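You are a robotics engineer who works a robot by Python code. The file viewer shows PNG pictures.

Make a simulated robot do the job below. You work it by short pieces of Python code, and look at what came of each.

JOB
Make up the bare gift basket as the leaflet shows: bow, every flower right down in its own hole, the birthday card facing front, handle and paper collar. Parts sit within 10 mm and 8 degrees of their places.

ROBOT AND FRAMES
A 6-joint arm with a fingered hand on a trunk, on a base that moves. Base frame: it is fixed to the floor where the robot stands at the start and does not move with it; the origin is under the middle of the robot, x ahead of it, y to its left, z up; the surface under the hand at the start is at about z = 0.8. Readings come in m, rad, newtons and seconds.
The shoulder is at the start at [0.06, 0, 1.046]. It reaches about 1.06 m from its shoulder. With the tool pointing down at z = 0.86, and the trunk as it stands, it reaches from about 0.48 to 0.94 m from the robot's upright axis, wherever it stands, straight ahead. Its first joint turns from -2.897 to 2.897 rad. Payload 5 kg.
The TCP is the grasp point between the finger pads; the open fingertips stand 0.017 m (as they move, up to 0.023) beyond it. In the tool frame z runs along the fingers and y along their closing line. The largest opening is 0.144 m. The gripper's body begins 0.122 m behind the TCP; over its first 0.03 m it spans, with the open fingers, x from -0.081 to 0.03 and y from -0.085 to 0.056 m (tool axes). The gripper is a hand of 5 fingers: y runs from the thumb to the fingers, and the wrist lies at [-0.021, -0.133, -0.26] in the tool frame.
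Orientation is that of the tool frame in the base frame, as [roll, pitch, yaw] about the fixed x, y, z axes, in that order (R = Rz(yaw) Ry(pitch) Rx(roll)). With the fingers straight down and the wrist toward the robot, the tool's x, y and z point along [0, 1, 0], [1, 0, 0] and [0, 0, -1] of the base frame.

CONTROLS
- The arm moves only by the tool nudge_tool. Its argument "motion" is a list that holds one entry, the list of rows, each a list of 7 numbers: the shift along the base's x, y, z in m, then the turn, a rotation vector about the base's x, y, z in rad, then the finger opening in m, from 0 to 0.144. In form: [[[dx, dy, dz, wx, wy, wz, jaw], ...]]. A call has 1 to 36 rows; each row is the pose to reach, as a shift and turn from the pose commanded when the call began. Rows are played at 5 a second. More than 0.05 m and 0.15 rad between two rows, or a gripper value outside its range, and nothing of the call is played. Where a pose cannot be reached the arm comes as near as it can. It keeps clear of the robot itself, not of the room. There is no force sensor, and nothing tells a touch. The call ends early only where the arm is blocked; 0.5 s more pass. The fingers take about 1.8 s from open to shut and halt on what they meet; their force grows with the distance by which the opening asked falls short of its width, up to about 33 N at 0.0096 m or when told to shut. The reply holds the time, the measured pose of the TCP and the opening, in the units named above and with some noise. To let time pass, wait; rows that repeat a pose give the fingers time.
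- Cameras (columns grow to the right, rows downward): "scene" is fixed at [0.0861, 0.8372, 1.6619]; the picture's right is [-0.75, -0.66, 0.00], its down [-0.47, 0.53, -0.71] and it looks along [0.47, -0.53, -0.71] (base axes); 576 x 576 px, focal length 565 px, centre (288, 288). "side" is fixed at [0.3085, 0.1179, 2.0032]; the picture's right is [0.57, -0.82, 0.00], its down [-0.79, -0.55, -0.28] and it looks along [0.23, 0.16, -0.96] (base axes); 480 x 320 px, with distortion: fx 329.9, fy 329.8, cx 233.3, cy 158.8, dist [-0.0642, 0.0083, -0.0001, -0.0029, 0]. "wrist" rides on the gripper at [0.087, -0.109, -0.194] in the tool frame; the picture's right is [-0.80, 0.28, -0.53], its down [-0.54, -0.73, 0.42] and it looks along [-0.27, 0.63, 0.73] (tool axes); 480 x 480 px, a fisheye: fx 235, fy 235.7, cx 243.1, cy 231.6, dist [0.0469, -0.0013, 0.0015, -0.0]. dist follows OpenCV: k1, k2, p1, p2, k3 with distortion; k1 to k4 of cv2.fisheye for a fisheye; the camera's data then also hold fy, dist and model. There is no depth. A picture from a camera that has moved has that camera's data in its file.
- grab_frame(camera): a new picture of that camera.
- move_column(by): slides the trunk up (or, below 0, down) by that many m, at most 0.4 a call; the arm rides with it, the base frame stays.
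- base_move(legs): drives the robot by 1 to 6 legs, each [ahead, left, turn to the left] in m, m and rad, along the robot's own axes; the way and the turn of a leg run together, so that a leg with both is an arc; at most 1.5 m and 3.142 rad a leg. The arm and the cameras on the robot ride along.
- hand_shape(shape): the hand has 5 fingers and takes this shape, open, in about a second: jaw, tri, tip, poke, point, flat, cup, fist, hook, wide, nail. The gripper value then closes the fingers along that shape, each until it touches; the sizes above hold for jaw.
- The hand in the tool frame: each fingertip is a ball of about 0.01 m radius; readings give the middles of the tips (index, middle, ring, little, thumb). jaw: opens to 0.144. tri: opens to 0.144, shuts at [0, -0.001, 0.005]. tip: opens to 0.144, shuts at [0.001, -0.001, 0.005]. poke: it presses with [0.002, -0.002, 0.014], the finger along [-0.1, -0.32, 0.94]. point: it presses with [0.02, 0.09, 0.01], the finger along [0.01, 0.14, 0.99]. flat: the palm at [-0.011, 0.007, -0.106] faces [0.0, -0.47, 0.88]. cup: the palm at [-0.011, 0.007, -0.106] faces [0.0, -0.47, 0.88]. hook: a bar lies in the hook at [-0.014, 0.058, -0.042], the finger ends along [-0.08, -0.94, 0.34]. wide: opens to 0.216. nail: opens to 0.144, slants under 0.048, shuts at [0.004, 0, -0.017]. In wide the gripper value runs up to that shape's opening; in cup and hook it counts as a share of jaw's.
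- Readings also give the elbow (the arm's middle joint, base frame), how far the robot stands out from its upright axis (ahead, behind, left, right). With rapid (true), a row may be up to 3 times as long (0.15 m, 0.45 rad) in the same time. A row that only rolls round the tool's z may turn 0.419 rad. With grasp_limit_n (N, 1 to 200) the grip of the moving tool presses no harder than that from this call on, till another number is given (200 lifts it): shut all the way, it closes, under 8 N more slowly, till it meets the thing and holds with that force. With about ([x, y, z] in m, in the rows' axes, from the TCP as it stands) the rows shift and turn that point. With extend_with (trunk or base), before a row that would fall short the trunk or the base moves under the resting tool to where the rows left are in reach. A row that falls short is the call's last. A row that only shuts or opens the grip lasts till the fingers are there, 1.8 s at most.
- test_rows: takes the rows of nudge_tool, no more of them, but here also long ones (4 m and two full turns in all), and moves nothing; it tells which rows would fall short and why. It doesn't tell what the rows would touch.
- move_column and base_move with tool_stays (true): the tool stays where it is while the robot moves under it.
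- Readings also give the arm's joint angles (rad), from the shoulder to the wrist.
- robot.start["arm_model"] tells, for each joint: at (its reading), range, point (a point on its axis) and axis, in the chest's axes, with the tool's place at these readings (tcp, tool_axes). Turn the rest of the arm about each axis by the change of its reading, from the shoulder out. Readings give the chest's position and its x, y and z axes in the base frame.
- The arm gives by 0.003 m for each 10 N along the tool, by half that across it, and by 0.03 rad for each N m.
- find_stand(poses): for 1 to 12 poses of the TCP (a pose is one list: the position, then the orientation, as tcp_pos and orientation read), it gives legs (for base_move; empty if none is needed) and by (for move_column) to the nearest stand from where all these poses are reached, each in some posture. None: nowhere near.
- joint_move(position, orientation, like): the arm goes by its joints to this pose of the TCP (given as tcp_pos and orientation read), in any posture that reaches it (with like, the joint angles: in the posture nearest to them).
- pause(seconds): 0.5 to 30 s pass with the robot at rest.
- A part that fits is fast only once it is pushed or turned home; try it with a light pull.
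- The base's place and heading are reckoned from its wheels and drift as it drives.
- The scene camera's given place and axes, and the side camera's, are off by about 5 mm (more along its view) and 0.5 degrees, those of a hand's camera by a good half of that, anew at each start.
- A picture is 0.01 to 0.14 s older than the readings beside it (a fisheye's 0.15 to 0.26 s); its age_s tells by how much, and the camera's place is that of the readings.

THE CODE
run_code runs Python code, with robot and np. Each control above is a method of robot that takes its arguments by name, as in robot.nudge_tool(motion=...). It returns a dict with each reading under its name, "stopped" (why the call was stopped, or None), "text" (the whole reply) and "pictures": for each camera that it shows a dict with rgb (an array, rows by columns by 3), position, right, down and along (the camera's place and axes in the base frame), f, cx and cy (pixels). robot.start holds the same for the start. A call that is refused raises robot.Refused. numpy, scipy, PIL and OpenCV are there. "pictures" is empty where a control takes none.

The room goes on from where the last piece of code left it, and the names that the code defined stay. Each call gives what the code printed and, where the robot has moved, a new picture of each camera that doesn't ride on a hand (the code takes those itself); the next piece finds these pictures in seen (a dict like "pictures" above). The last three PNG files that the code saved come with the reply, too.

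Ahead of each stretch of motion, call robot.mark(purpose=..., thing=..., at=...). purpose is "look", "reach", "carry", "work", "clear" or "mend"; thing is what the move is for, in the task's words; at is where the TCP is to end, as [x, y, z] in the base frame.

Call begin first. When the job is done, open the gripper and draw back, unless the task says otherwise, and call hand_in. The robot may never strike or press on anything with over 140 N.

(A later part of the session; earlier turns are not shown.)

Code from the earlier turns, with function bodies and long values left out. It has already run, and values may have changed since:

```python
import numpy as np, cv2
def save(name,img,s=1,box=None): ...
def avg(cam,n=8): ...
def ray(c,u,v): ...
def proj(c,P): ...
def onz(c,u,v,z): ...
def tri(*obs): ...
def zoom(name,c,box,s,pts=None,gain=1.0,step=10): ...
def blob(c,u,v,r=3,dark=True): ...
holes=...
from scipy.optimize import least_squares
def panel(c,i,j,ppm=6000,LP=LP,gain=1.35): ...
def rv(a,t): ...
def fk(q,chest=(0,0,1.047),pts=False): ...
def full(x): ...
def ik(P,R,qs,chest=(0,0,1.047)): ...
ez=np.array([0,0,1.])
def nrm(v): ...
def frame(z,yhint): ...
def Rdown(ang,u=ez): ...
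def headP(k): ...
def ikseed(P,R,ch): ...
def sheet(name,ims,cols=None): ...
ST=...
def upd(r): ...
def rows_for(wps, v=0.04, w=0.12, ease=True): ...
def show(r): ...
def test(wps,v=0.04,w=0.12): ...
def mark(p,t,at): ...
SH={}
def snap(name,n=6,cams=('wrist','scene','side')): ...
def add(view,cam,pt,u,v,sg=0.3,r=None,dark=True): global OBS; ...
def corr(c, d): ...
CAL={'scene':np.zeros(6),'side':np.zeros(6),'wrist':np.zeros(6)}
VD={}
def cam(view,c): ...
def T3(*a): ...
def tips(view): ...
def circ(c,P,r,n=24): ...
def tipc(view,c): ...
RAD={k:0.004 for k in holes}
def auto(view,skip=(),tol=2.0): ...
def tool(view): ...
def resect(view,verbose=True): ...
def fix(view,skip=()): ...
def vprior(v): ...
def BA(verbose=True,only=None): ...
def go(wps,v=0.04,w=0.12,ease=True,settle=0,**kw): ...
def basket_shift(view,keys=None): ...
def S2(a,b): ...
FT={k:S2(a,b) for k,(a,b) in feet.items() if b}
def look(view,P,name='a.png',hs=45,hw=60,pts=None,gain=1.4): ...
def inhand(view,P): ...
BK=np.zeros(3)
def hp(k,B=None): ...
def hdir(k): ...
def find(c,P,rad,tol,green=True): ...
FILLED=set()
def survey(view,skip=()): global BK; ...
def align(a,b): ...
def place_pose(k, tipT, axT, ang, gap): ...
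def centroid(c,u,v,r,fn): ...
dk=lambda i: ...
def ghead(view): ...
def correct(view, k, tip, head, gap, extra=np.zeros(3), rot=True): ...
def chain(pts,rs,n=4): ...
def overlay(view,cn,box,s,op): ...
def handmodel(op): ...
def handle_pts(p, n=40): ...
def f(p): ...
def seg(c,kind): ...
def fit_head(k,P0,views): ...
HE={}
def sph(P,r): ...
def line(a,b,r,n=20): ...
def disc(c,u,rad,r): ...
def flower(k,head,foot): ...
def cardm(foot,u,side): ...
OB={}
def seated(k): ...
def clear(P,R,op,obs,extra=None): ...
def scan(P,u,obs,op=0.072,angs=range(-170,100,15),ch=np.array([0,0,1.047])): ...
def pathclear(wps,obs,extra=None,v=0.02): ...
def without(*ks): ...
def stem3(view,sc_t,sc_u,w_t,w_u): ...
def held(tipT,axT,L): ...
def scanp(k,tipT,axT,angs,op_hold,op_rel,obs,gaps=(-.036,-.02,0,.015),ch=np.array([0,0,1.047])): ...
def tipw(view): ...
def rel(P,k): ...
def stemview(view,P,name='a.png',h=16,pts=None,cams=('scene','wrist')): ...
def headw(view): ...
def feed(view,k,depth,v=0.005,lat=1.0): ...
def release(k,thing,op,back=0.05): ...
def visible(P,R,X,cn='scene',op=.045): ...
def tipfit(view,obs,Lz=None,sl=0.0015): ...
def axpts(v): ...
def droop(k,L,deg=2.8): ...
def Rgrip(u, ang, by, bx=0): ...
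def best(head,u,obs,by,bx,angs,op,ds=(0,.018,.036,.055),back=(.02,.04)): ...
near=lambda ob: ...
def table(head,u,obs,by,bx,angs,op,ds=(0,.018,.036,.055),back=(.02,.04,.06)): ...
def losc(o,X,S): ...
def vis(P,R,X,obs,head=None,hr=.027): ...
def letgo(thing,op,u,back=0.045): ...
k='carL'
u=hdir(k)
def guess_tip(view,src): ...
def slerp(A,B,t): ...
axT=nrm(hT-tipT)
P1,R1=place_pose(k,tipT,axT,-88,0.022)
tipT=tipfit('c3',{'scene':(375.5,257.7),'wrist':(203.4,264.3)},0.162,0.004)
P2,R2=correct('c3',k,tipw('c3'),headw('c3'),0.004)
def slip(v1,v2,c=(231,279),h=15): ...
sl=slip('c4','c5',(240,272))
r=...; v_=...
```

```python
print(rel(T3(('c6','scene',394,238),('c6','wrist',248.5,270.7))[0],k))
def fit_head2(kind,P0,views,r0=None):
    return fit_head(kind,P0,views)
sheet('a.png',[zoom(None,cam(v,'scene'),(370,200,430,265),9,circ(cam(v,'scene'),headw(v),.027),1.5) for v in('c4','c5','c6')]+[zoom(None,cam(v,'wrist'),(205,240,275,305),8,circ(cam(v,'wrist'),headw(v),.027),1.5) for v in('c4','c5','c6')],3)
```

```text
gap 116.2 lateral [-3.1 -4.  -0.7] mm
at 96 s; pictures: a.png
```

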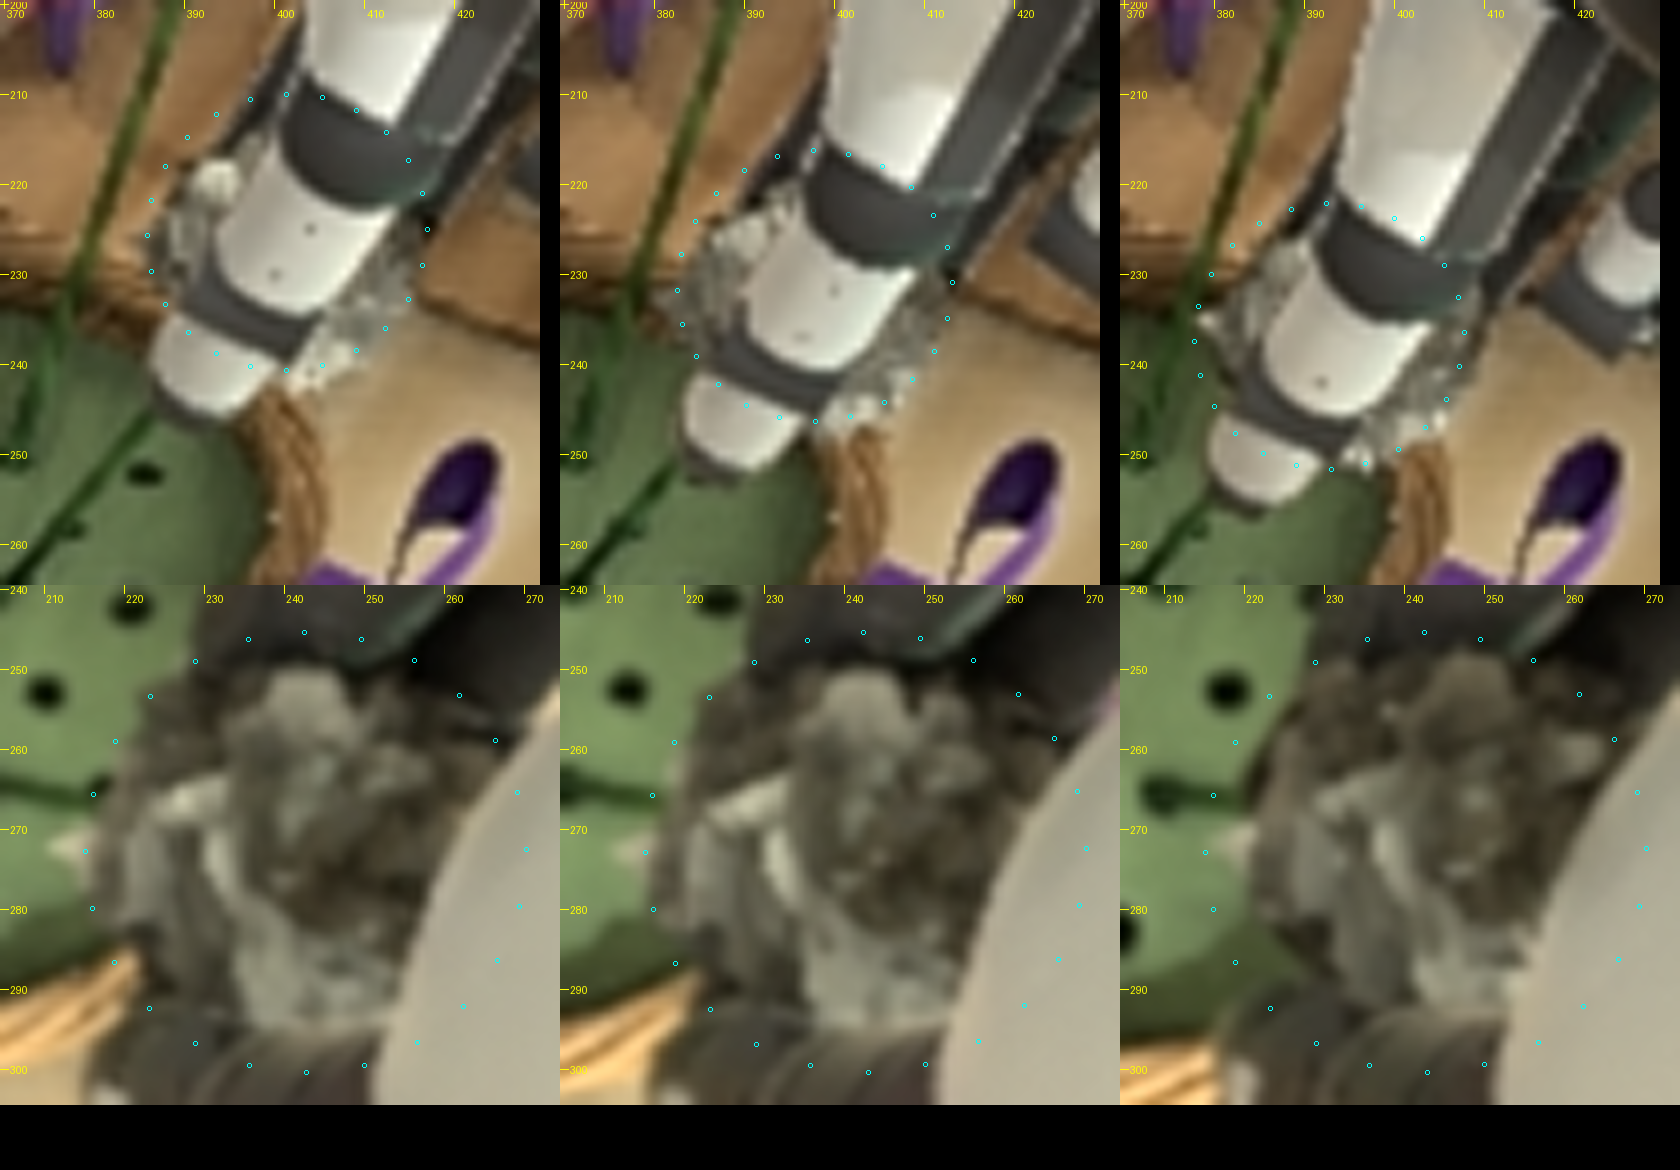

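```python
FILLED.add(k)
def flower(k,head,foot):
    u=nrm(head-foot)
    if k=='gerb': H=disc(head,u,.031,.006)
    elif k[:3]=='car': H=sph(head+u*.004,.024)
    else: H=np.vstack([disc(head,u,.007,.018)])
    return np.vstack([H,line(foot,head,.003)])
OB['carL']=flower('carL',droop('carL',.123,3.3),hp('carL'))
hT0=np.array([0.0,-0.001,0.005]);cB=HE['carB'][:3]+[0,0,0.004]
print('carB');ob={k_:v for k_,v in OB.items() if k_.startswith('r') and k_ not in('rcarB','rim')}
for by,bx in((0,0),(0,8)): table(cB,ez,ob,by,bx,range(-180,180,10),.064,ds=(0,.03))
print('carR')
for by,bx in((0,0),(0,8),(0,25)): table(hp('carR')+hdir('carR')*.127,hdir('carR'),near(OB),by,bx,list(range(-145,-100,7))+list(range(150,181,10)),.062)
```

```text
carB
    0 0 -180:7rcard q7=2.7 | -170:10rcard X6 q7=2.5 | -160:15rcard X13 q7=2.3 | -150:21rcard X17 q7=2.1 | -140:21rred X16 q7=1.9 | -130:14rred X12 q7=1.8 | -120:8rred X4 q7=1.8 | -110:4rred q7=1.7 | -90:4rred q7=1.7 | -60:6rred q7=1.5 | 80:3rbluB q7=-1.7 | 90:4rbluB q7=-1.9 | 110:3rbluB q7=1.8 | 120:8rbluB q7=-2.4 | 130:14rcard q7=-2.6 | 140:10rcard q7=-2.7 | 150:6rcard q7=-2.9 | 160:5rcard X19 q7=-3.0 | 170:5rcard q7=3.0
    0 8 -180:17rcard q7=2.9 | -170:19rcard q7=2.7 | -160:23rcard q7=2.6 | -150:27rred q7=2.4 | -140:19rred q7=2.3 | -130:11rred q7=2.1 | -120:3rred q7=2.0 | 130:10rbluB q7=-2.4 | 140:18rcard q7=-2.6 | 150:16rcard q7=-2.8 | 160:15rcard X4 q7=-3.0 | 170:15rcard X20 q7=3.0
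carR
    0 0 -131:7gerb q7=2.1 | -124:13gerb q7=2.1 | -117:11carL q7=2.1 | -110:7carL q7=2.0 | -103:3carL q7=2.0 | 170:9purR q7=2.5
    0 8 -145:3gerb q7=2.2 | -138:6gerb q7=2.1 | -131:10gerb q7=2.1 | -124:16gerb q7=2.0 | -117:13carL q7=2.0 | -110:10carL q7=1.9 | -103:7carL q7=1.9 | 150:4purR q7=2.7 | 160:7purR q7=2.6 | 170:12purR q7=2.5 | 180:6gerb q7=2.5
    0 25 -145:17gerb q7=2.0 | -138:18gerb q7=1.9 | -131:21gerb q7=1.8 | -124:24carL q7=1.7 | -117:21carL q7=1.6 | -110:18carL q7=1.5 | -103:15carL q7=1.4 | 150:5carL q7=3.0 | 160:12carL q7=2.8 | 170:18purR q7=2.7 | 180:19gerb q7=2.5
at 96 s; pictures: none, as the robot has not moved
```

```python
zt=-ST['cR'][:,2];c0=letgo('carnation',0.064,zt)
Rg=Rgrip(ez,-148,0,8);pg=cB-Rg@hT0
wp=[(c0+zt*0.06,None,None),(np.array([0.43,0.2,1.07]),slerp(ST['cR'],Rg,.45),0.068),(pg-Rg[:,2]*0.085+[0,-0.02,0],Rg,0.07),(pg-Rg[:,2]*0.05,None,None),(pg,None,0.068)]
pathclear(wp,without('carL','rcarB'));test(wp)
s=snap('c7');survey('c7')
look('c7',hp(k)+u*.07,hs=42,hw=52,pts=[hp(k)])
```

```text
t 96.8 stop None tcp [0.4718 0.1153 0.974 ] dP [-0.4226  0.077   1.2397] dR [-0.3677 -0.334   4.0268] open 0.0636 q [-0.539, -0.243, 0.0, 2.328, -0.974, 1.171, 2.016] ch 1.0453
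min clearance 0.0261 rred at 26 / 27 [0.4654 0.3802 0.9723]
15 every row is in reach
fingertips at the last pose, as now bent (base frame): [[0.441, 0.345, 0.961], [0.425, 0.364, 0.962], [0.442, 0.406, 1.052], [0.433, 0.419, 1.062], [0.499, 0.407, 0.975]]
survey c7 {'wrist': 2, 'scene': 1, 'side': 0} VD [ 0.6  0.   0.1 -0.1  1.4 -0.1] basket mm [-0.4 -0.9] deg -0.6 rms px 0.05
at 97 s; pictures: scene, side, a.png
```

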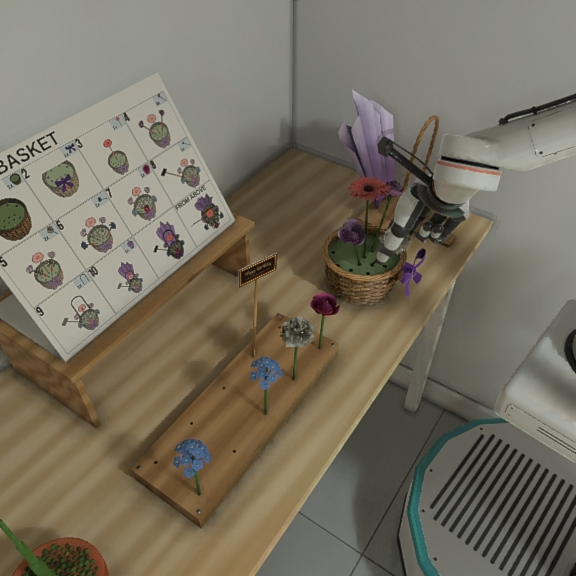

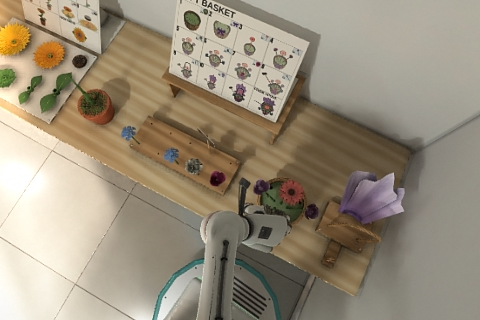

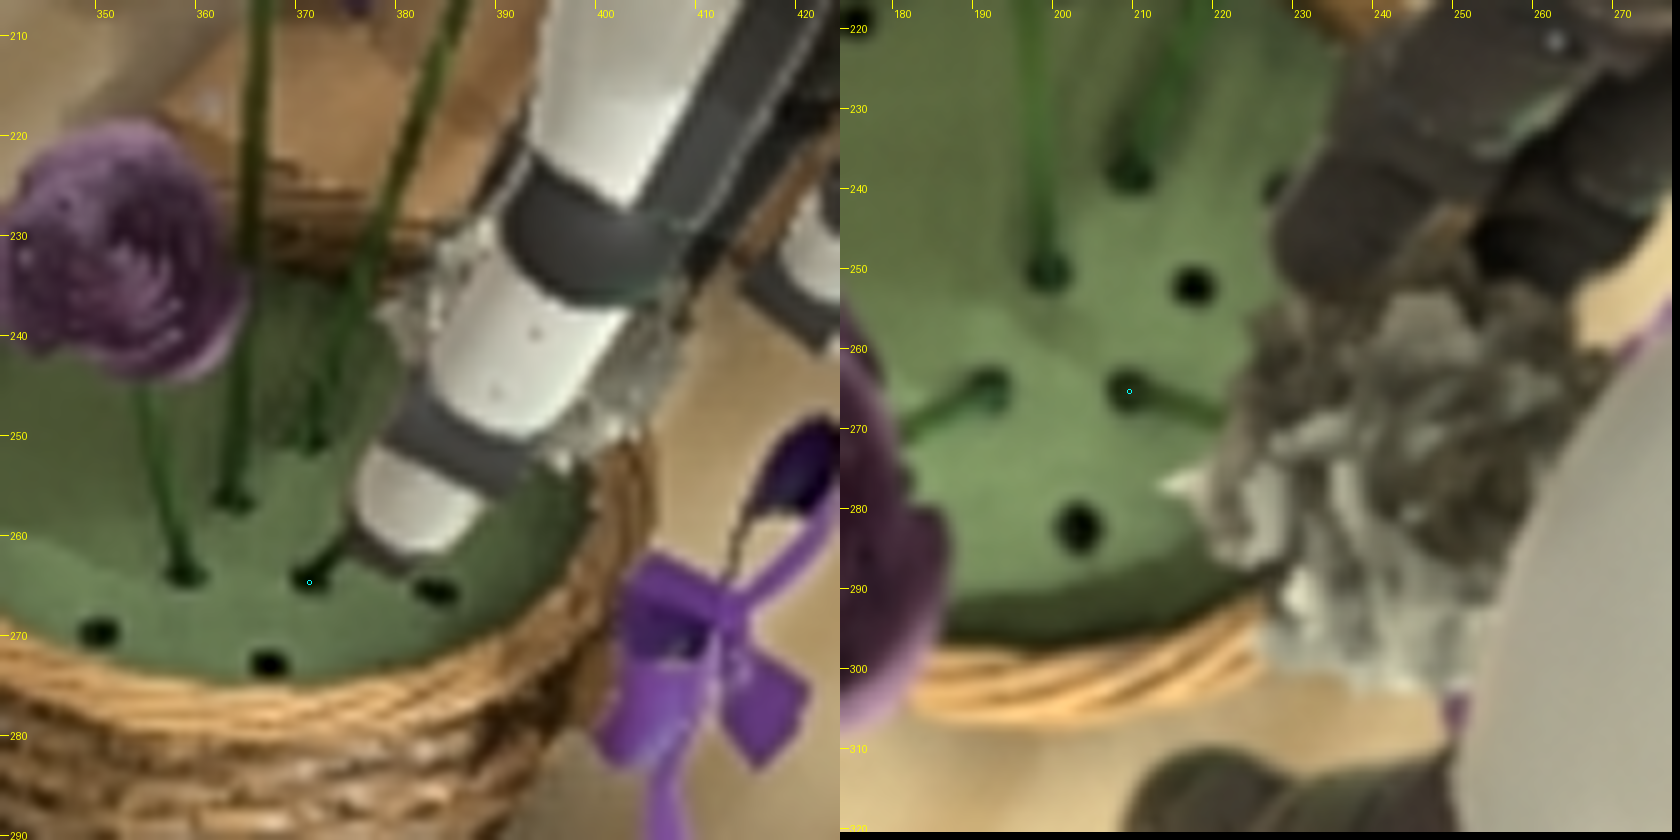

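```python
mark('reach','carnation',pg)
r=go(wp,v=0.032)
r=go([(None,None,0.0)],grasp_limit_n=6);print(r['fingertips'])
s=snap('d1');survey('d1')
look('d1',pg-[0,0,.04],hs=60,hw=60)
zoom('b.png',cam('d1','scene'),(310,150,440,310),7,None,1.4)
```

```text
t 100.5 stop None tcp [0.4647 0.381  0.9724] dP [-0.6518  0.8111  0.1187] dR [-2.0587  0.9474 -3.3738] open 0.0686 q [-0.775, 0.641, 0.0, 1.164, -0.815, 2.33, 2.375] ch 1.0459
t 103.0 stop None tcp [0.4649 0.3807 0.9718] dP [-0.4518  0.5111 -0.4813] dR [ 0.7548  0.6569 -3.3727] open 0.0392 q [-0.775, 0.637, 0.0, 1.168, -0.813, 2.328, 2.375] ch 1.0459
[[0.0126, 0.0258, 0.0059], [-0.0124, 0.0269, 0.0051], [-0.035, -0.0102, -0.0858], [-0.0509, -0.0095, -0.0948], [0.0004, -0.0356, 0.0041]]
survey d1 {'wrist': 3, 'scene': 2, 'side': 2} VD [-0.3 -0.2 -0.7  1.  -2.1  0.1] basket mm [-0.4 -1.3] deg -0.5 rms px 0.06
at 103 s; pictures: scene, side, a.png, b.png
```

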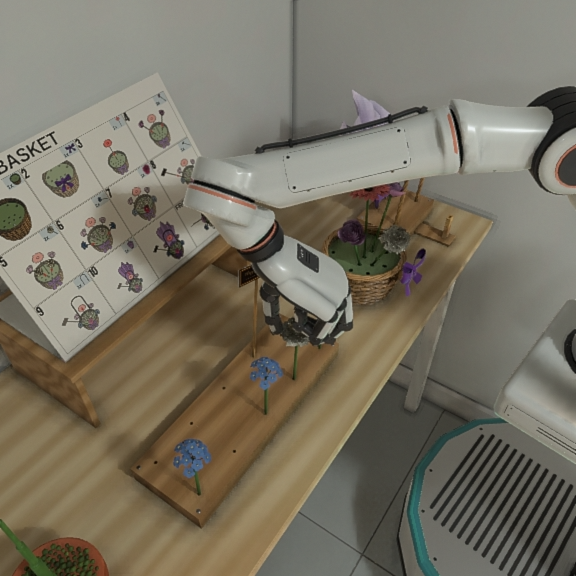

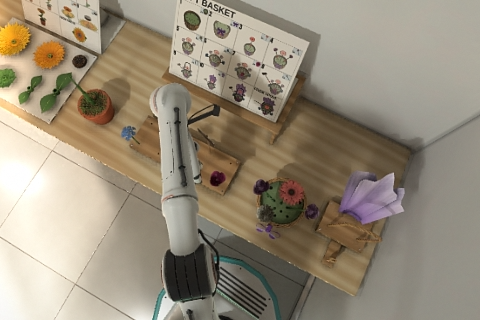

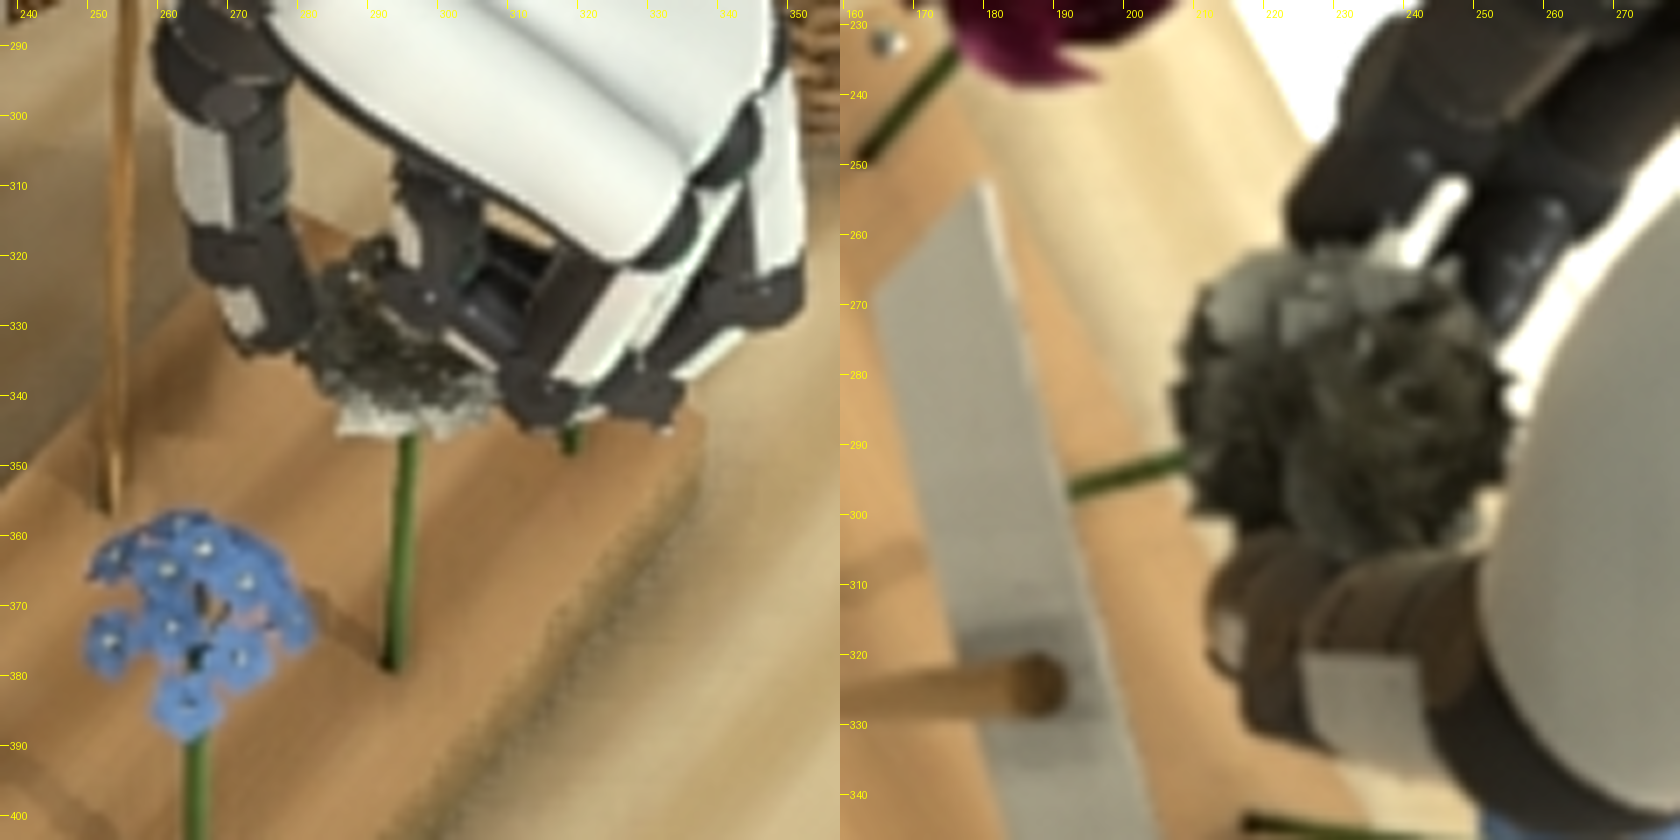

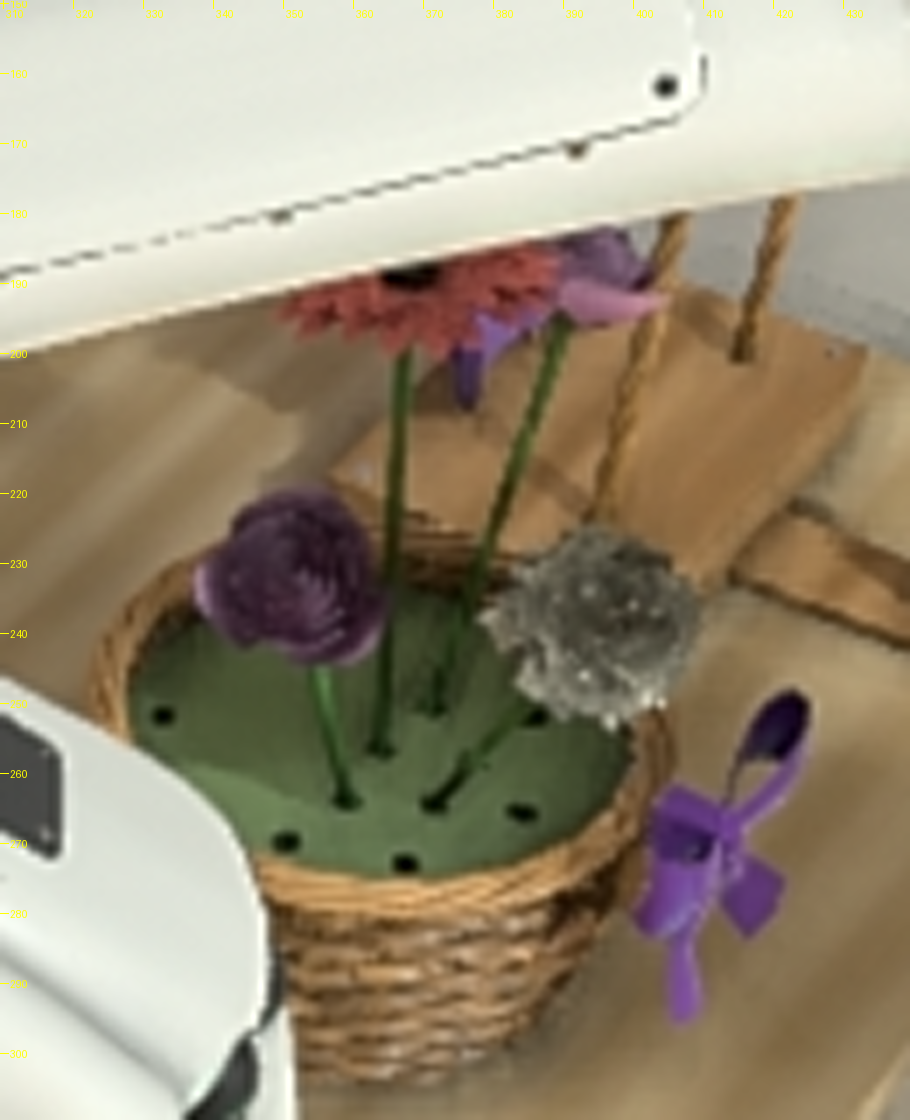

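```python
g=T3(('d1','scene',393.7,238.3),('d1','side',*centroid(cam('d1','side'),265.5,213,9,lambda i:seg({'rgb':i},'car')*1.)));print(g,rel(g[0],'carL'))
OB['carL']=flower('carL',g[0],hp('carL'));OB.pop('rcarB')
k='carR';u=hdir(k);hT=np.array([0.0,-0.003,0.007]);tipT=guess_tip('d1','carB');axT=nrm(hT-tipT);print(tipT)
c0=ST['cP'].copy();ur=nrm(HE['carB'][:3]-FT['carB'])
wp=[(c0+ur*0.05,None,None),(c0+ur*0.05+[-0.035,-0.01,0.05],None,None)]
pathclear(wp,OB,held(tipT,axT,.14))
mark('carry','carnation',wp[-1][0])
r=go(wp,v=0.018,settle=2);print(r['fingertips'])
s=snap('d2');slip('d1','d2')
look('d2',ST['P']-[0,0,.08],hs=60,hw=46,pts=[tipw('d2'),headw('d2')])
```

```text
(array([0.4645, 0.1144, 0.991 ]), [0.0007, 0.0007]) gap 129.2 lateral [-3.2  7.8 -2.6] mm
[0.0009 0.0138 0.1698]
min clearance 0.0323 rcard at 0 / 6 [0.4646 0.3797 0.9909]
t 105.1 stop None tcp [0.43   0.3679 1.0741] dP [ 1.7216 -1.1056  1.8757] dR [ 0.7548  0.6569 -3.3727] open 0.038 q [-0.803, 0.504, 0.0, 1.129, -1.073, 2.688, 2.136] ch 1.0459
[[0.0126, 0.0258, 0.0059], [-0.0132, 0.0261, 0.0057], [-0.0357, -0.007, -0.0902], [-0.0516, -0.0085, -0.0977], [0.0004, -0.0356, 0.0041]]
head slip px [0. 0.] 0.96
at 105 s; pictures: scene, side, a.png
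```

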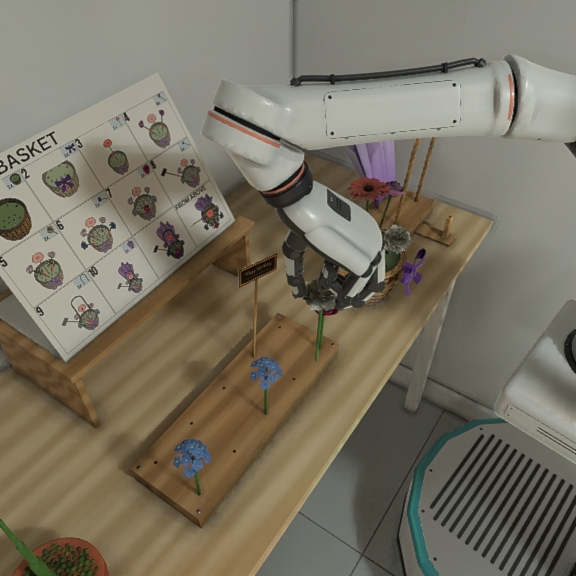

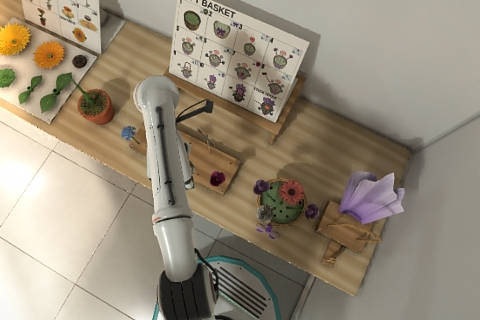

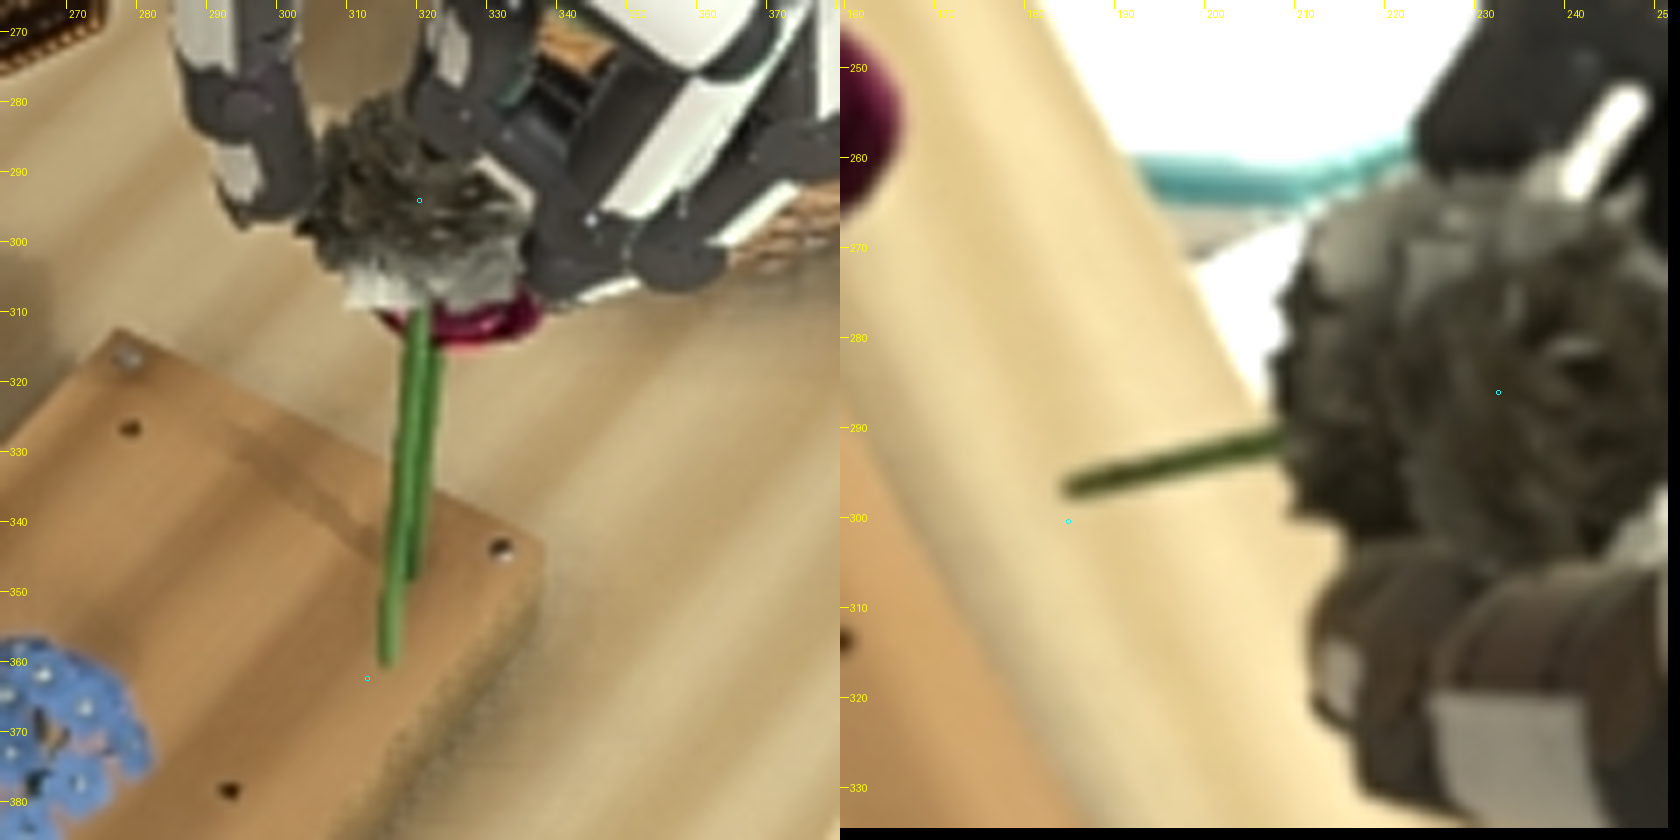

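```python
tipT=tipfit('d2',{'scene':(316,360.2),'wrist':(185,296.8)});axT=nrm(hT-tipT);print(np.linalg.norm(hT-tipT))
scanp(k,tipT,axT,(-132,-126,-120,-114),.04,.06,near(OB))
P1,R1=place_pose(k,tipT,axT,-123,0.016);R0=ST['cR'].copy()
def bytip(X,R): return (np.array(X)-R@tipT,R,None)
wp=[bytip([0.415,0.27,0.96],slerp(R0,R1,.15)),bytip([0.41,0.12,0.975],slerp(R0,R1,.45)),bytip([0.45,0.05,0.965],slerp(R0,R1,.8)),(P1+u*0.035,R1,None),(P1,None,None)]
pathclear(wp,without('rim'),held(tipT,axT,.14));pathclear(wp[:-1],OB,held(tipT,axT,.14));test(wp);
```

```text
tip inhand [0.0038 0.0184 0.1667] res [ 0.1 -0.  -0.   0.1] gap -9.9 lateral [-89.8 302.3  38.5] mm
0.16115718991018532
-132 17.9 gerb | 11.7 gerb | ik 0
-126 20.5 gerb | 15.4 gerb | ik 0
-120 23.6 gerb | 19.7 gerb | ik 0
-114 22.2 carL | 16.8 carL | ik 0
min clearance 0.0208 carL at 15 / 24 [0.3845 0.0741 1.1326]
min clearance 0.021 carL at 15 / 22 [0.3853 0.071  1.132 ]
13 every row is in reach
fingertips at the last pose, as now bent (base frame): [[0.459, -0.004, 1.028], [0.437, 0.008, 1.023], [0.393, 0.012, 1.117], [0.376, 0.019, 1.12], [0.468, 0.051, 1.056]]
at 105 s; pictures: scene, side
```

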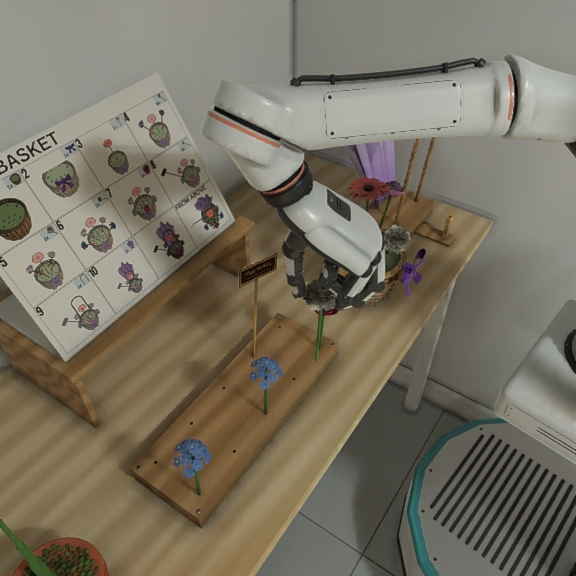

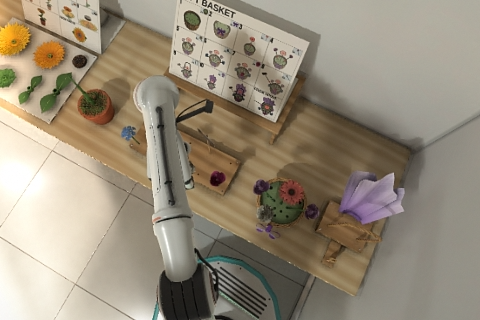

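```python
P1,R1=place_pose(k,tipT,axT,-120,0.016)
wp=[bytip([0.415,0.27,0.96],slerp(R0,R1,.15)),bytip([0.41,0.12,0.975],slerp(R0,R1,.45)),bytip([0.45,0.05,0.965],slerp(R0,R1,.8)),(P1+u*0.035,R1,None),(P1,None,None)]
mark('carry','carnation',P1-u*.054)
r=go(wp,v=0.03,settle=2);print(r['fingertips'])
s=snap('d3');survey('d3',skip=[k]);print(rel(tipw('d3'),k));slip('d2','d3')
stemview('d3',hp(k)+u*.02,h=20,pts=[hp(k),tipw('d3')],cams=('scene','side','wrist'))
```

```text
t 110.0 stop None tcp [0.4557 0.0205 1.0417] dP [ 0.458  -0.7101 -0.6579] dR [ 3.3653 -0.6155 -0.0999] open 0.0369 q [-0.161, -0.349, 0.0, 2.182, -0.686, 1.456, 1.841] ch 1.0468
[[0.013, 0.0268, 0.0065], [-0.0132, 0.0261, 0.0057], [-0.0358, -0.0081, -0.0903], [-0.0522, -0.0094, -0.0982], [0.0004, -0.0356, 0.0041]]
survey d3 {'wrist': 3, 'scene': 2, 'side': 1} VD [ 1.2  0.2  0.2 -0.3  2.9 -0.8] basket mm [-0.3 -1.3] deg -0.5 rms px 0.06
gap 16.6 lateral [-1.6 -0.6 -0.8] mm
head slip px [-12.   -11.25] 0.51
at 110 s; pictures: scene, side, a.png
```

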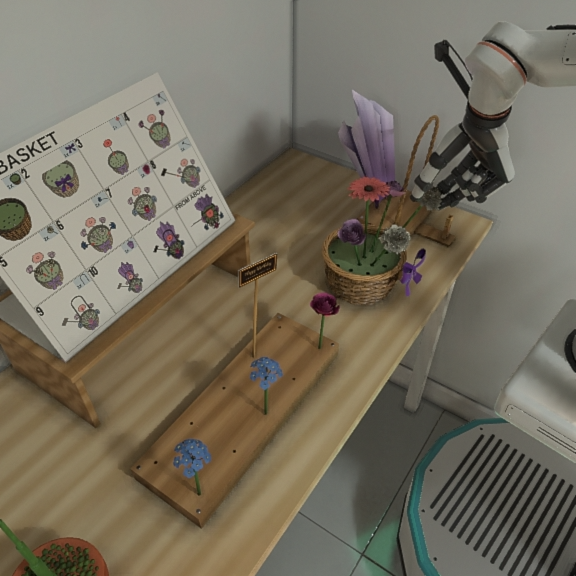

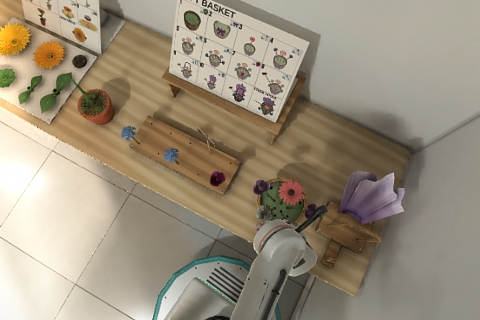

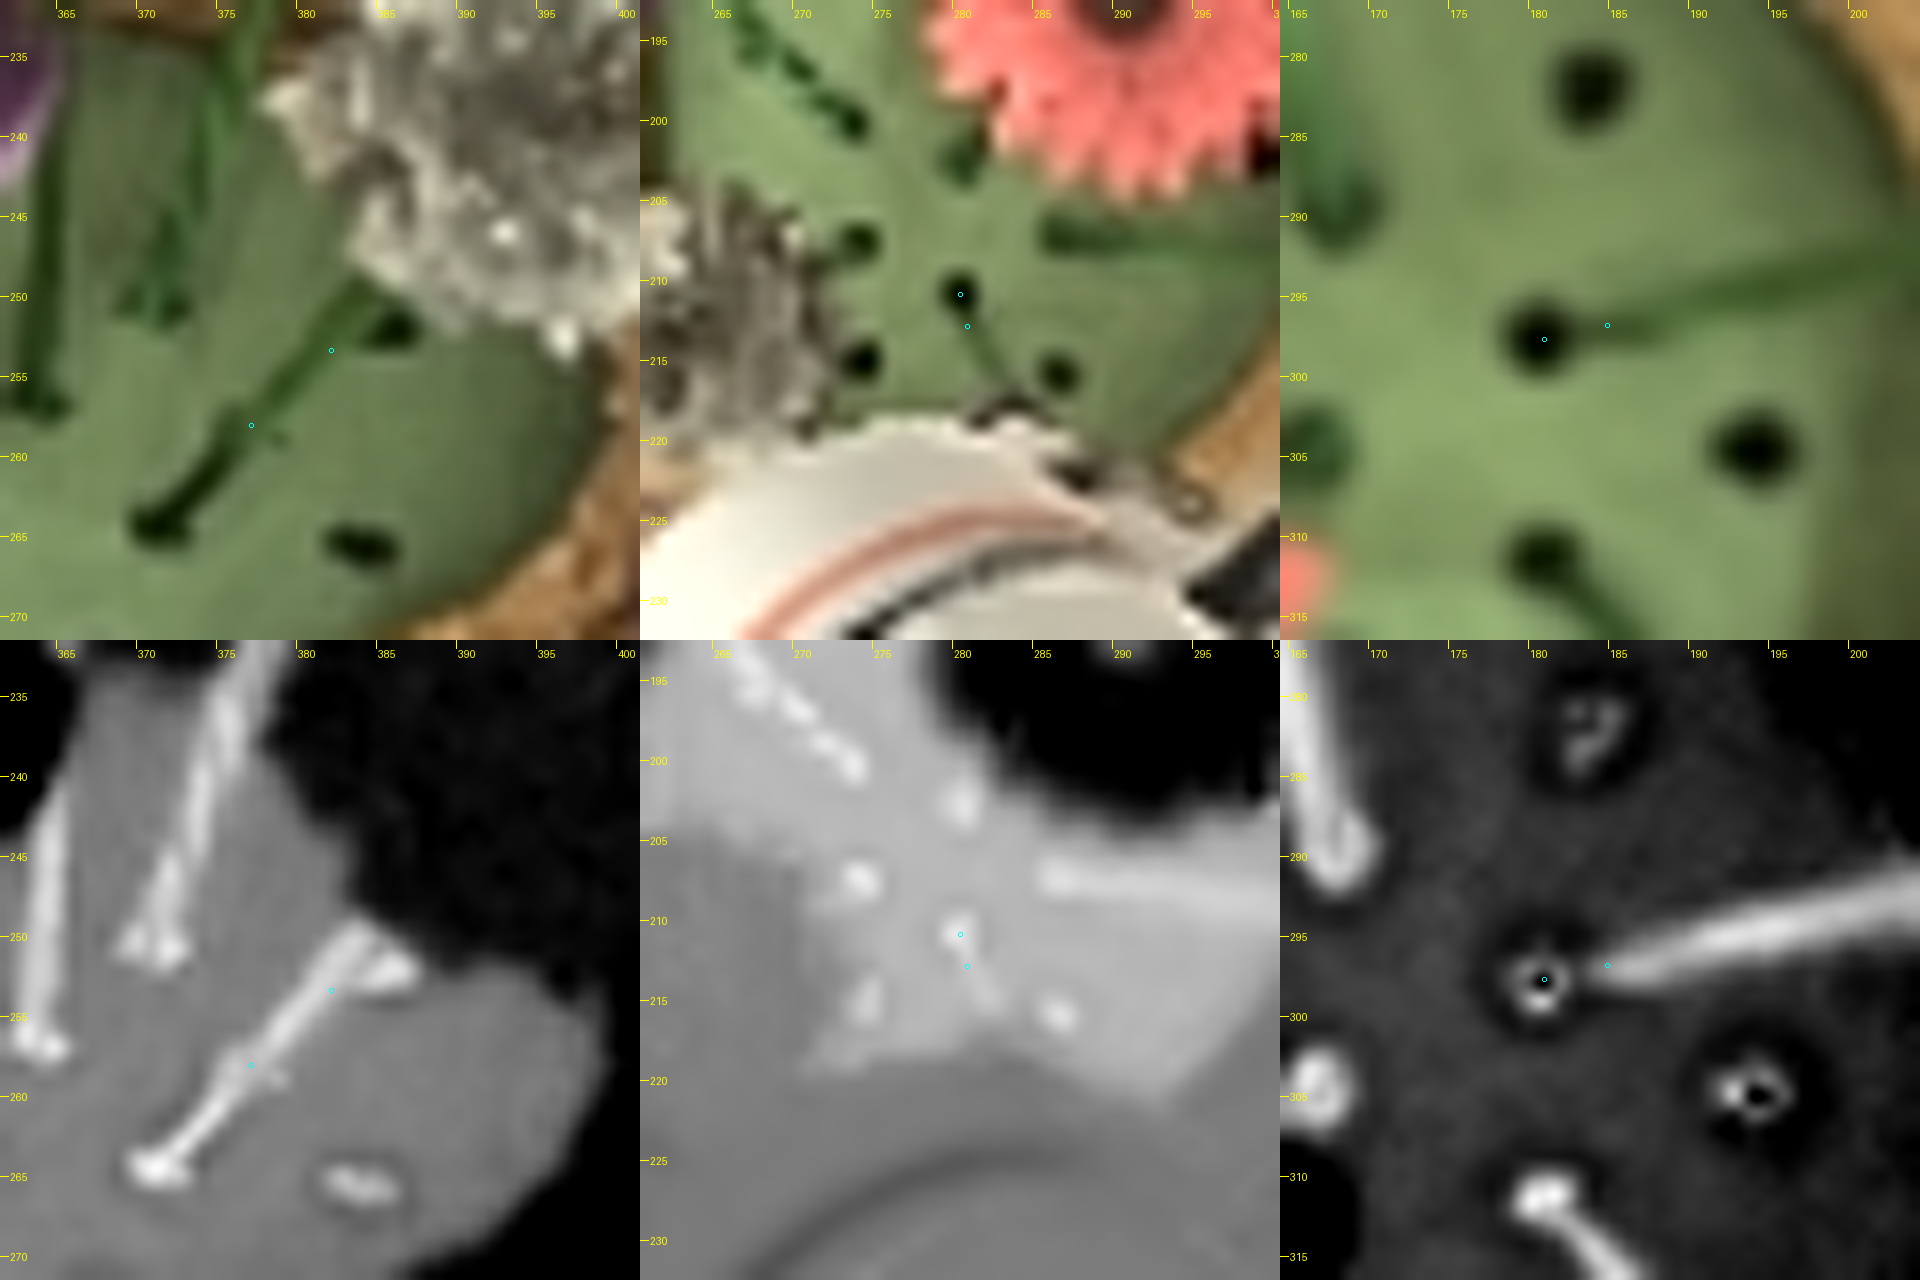

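```python
def survey(view,skip=(),man=()):
    global BK
    B0=BK.copy();x=np.r_[np.zeros(6),BK]
    for tol in(4,1.5):
        ob=[(cn,k,np.array(p)) for cn,k,p in man]
        for cn in('wrist','scene','side'):
            C=corr(SH[view][cn],CAL[cn]+(x[:6] if cn=='wrist' else 0))
            for k in holes:
                if k in FILLED or k in skip or any(m[:2]==(cn,k) for m in man): continue
                p=find(C,hp(k,x[6:]),RAD[k],tol if cn=='wrist' else 1.5)
                if p: ob.append((cn,k,np.array(p)))
        def f(x):
            C={cn:corr(SH[view][cn],CAL[cn]+(x[:6] if cn=='wrist' else 0)) for cn in('wrist','scene','side')}
            return np.concatenate([x[:6]/np.array([.0008]*3+[.002]*3),(x[6:]-B0)/[.0015,.0015,.015]]+[(proj(C[cn],hp(k,x[6:]))-p)/.2 for cn,k,p in ob])
        s=least_squares(f,x,x_scale=.001,loss='soft_l1',f_scale=2);x=s.x
    VD[view]=x[:6];BK=x[6:].copy()
    print('survey',view,{cn:[o[1] for o in ob if o[0]==cn] for cn in('wrist','scene','side')},'VD',(x[:6]*1000).round(1),'basket mm',(BK[:2]*1000).round(1),'deg',np.degrees(BK[2]).round(1),'rms px',(np.sqrt((s.fun[9:]**2).mean())*.2).round(2) if ob else None)
survey('d3',man=[('wrist','carR',blob(SH['d3']['wrist'],180.6,297.7,2.8))])
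Lc=np.linalg.norm(hT-tipT)
tipT=tipfit('d3',{'wrist':(185.0,297.4),'side':(280.9,212.9)},Lc,0.0007)
P2,R2=correct('d3',k,tipw('d3'),headw('d3'),0.003)
r=go([(P2,R2,None)],v=0.006,settle=2);print(r['fingertips'])
s=snap('d4');survey('d4',skip=[k]);print(rel(tipw('d4'),k));slip('d3','d4')
stemview('d4',hp(k)+u*.012,pts=axpts('d4'),cams=('side','wrist'))
```

```text
survey d3 {'wrist': ['carR', 'bluL', 'bluR', 'red'], 'scene': ['red', 'colL'], 'side': ['carR', 'bluR']} VD [ 1.2  0.2  0.2 -0.2  2.9 -0.8] basket mm [-0.3 -1.3] deg -0.5 rms px 0.06
tip inhand [0.0035 0.0176 0.1667] res [-0.  -0.2 -0.4 -0.2 -0.1] gap 16.6 lateral [-1.8  0.2 -0.6] mm
t 111.0 stop None tcp [0.4611 0.0246 1.031 ] dP [-0.1912 -0.6631  0.2287] dR [ 1.5773 -4.1078  3.9538] open 0.0369 q [-0.178, -0.328, 0.0, 2.196, -0.684, 1.415, 1.885] ch 1.0468
[[0.013, 0.0268, 0.0065], [-0.0132, 0.0261, 0.0057], [-0.0358, -0.0081, -0.0903], [-0.0522, -0.0094, -0.0982], [0.0004, -0.0356, 0.0041]]
survey d4 {'wrist': ['bluL', 'bluR', 'red'], 'scene': ['red', 'colL'], 'side': []} VD [ 0.4 -0.1  0.3  0.5  0.9 -0.3] basket mm [-0.4 -1.4] deg -0.6 rms px 0.07
gap 4.3 lateral [1.7 0.4 0.8] mm
head slip px [0. 0.] 0.97
at 111 s; pictures: scene, side, a.png
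```

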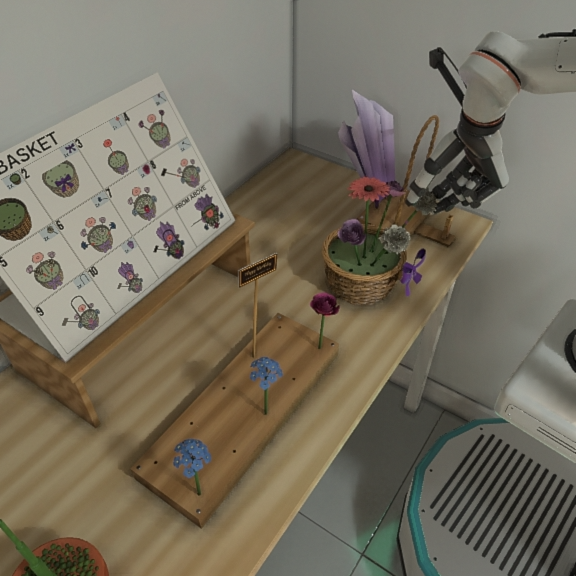

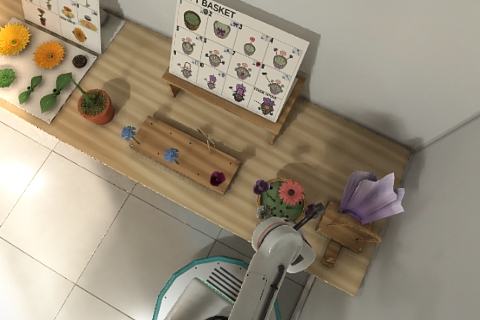

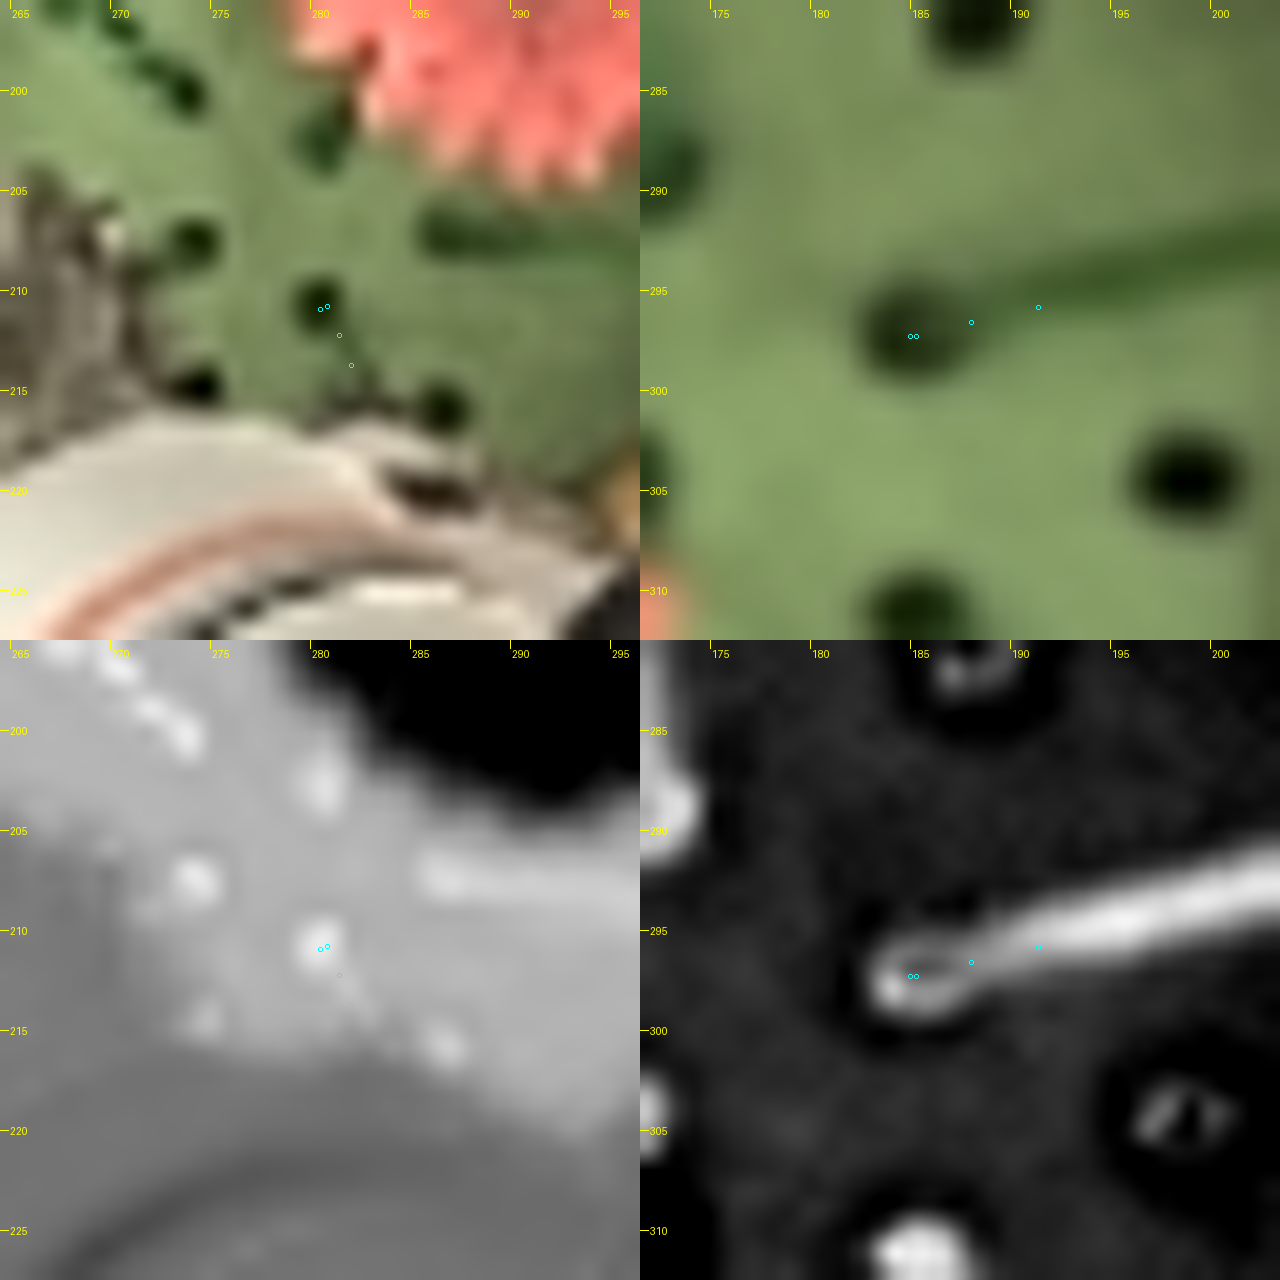

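```python
mark('work','carnation',ST['cP']-u*.043)
r=feed('d4',k,0.018,lat=0.8);print(r['fingertips'])
s=snap('d5');survey('d5',skip=[k]);print(rel(tipw('d5'),k));sl=slip('d4','d5');v_='d5'
if sl<1.1:
    r=feed('d5',k,0.040,lat=0);print(r['fingertips'])
    s=snap('d6');survey('d6',skip=[k]);print(rel(tipw('d6'),k),rel(headw('d6'),k));slip('d5','d6');v_='d6'
look(v_,hp(k)+u*.07,hs=42,hw=52,pts=[hp(k),tipw(v_),headw(v_)])
```

```text
t 112.7 stop None tcp [0.4684 0.0301 1.0084] dP [ 0.6723  0.2634 -1.4308] dR [ 1.5773 -4.1078  3.9538] open 0.0369 q [-0.187, -0.291, 0.0, 2.218, -0.667, 1.347, 1.937] ch 1.0468
[[0.013, 0.0268, 0.0065], [-0.0132, 0.0261, 0.0057], [-0.0358, -0.0081, -0.0903], [-0.0522, -0.0094, -0.0982], [0.0004, -0.0356, 0.0041]]
survey d5 {'wrist': ['bluL', 'bluR', 'red'], 'scene': ['red', 'colL'], 'side': []} VD [-0.1 -0.3  0.1  0.7 -0.2  0.4] basket mm [-0.5 -1.3] deg -0.5 rms px 0.07
gap -18.7 lateral [-0.7  0.1 -0.2] mm
head slip px [0. 0.] 0.95
t 114.2 stop None tcp [0.474  0.0339 0.9918] dP [-1.1733 -0.6132  1.348 ] dR [ 4.6936 -6.6518  2.8476] open 0.0366 q [-0.197, -0.255, 0.0, 2.232, -0.654, 1.288, 1.984] ch 1.0468
[[0.0126, 0.0262, 0.0057], [-0.0132, 0.0261, 0.0057], [-0.0358, -0.0081, -0.0903], [-0.0522, -0.0094, -0.0982], [-0.0007, -0.0343, 0.0044]]
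survey d6 {'wrist': ['bluL', 'bluR', 'red'], 'scene': ['red', 'colL'], 'side': []} VD [ 0.4 -0.3  0.1  0.7  1.  -0. ] basket mm [-0.4 -1.3] deg -0.5 rms px 0.05
gap -39.8 lateral [-0.6  0.3 -0.1] mm gap 121.3 lateral [-1.5  0.2 -0.5] mm
head slip px [ 0.25 -0.75] 0.77
at 114 s; pictures: scene, side, a.png
```

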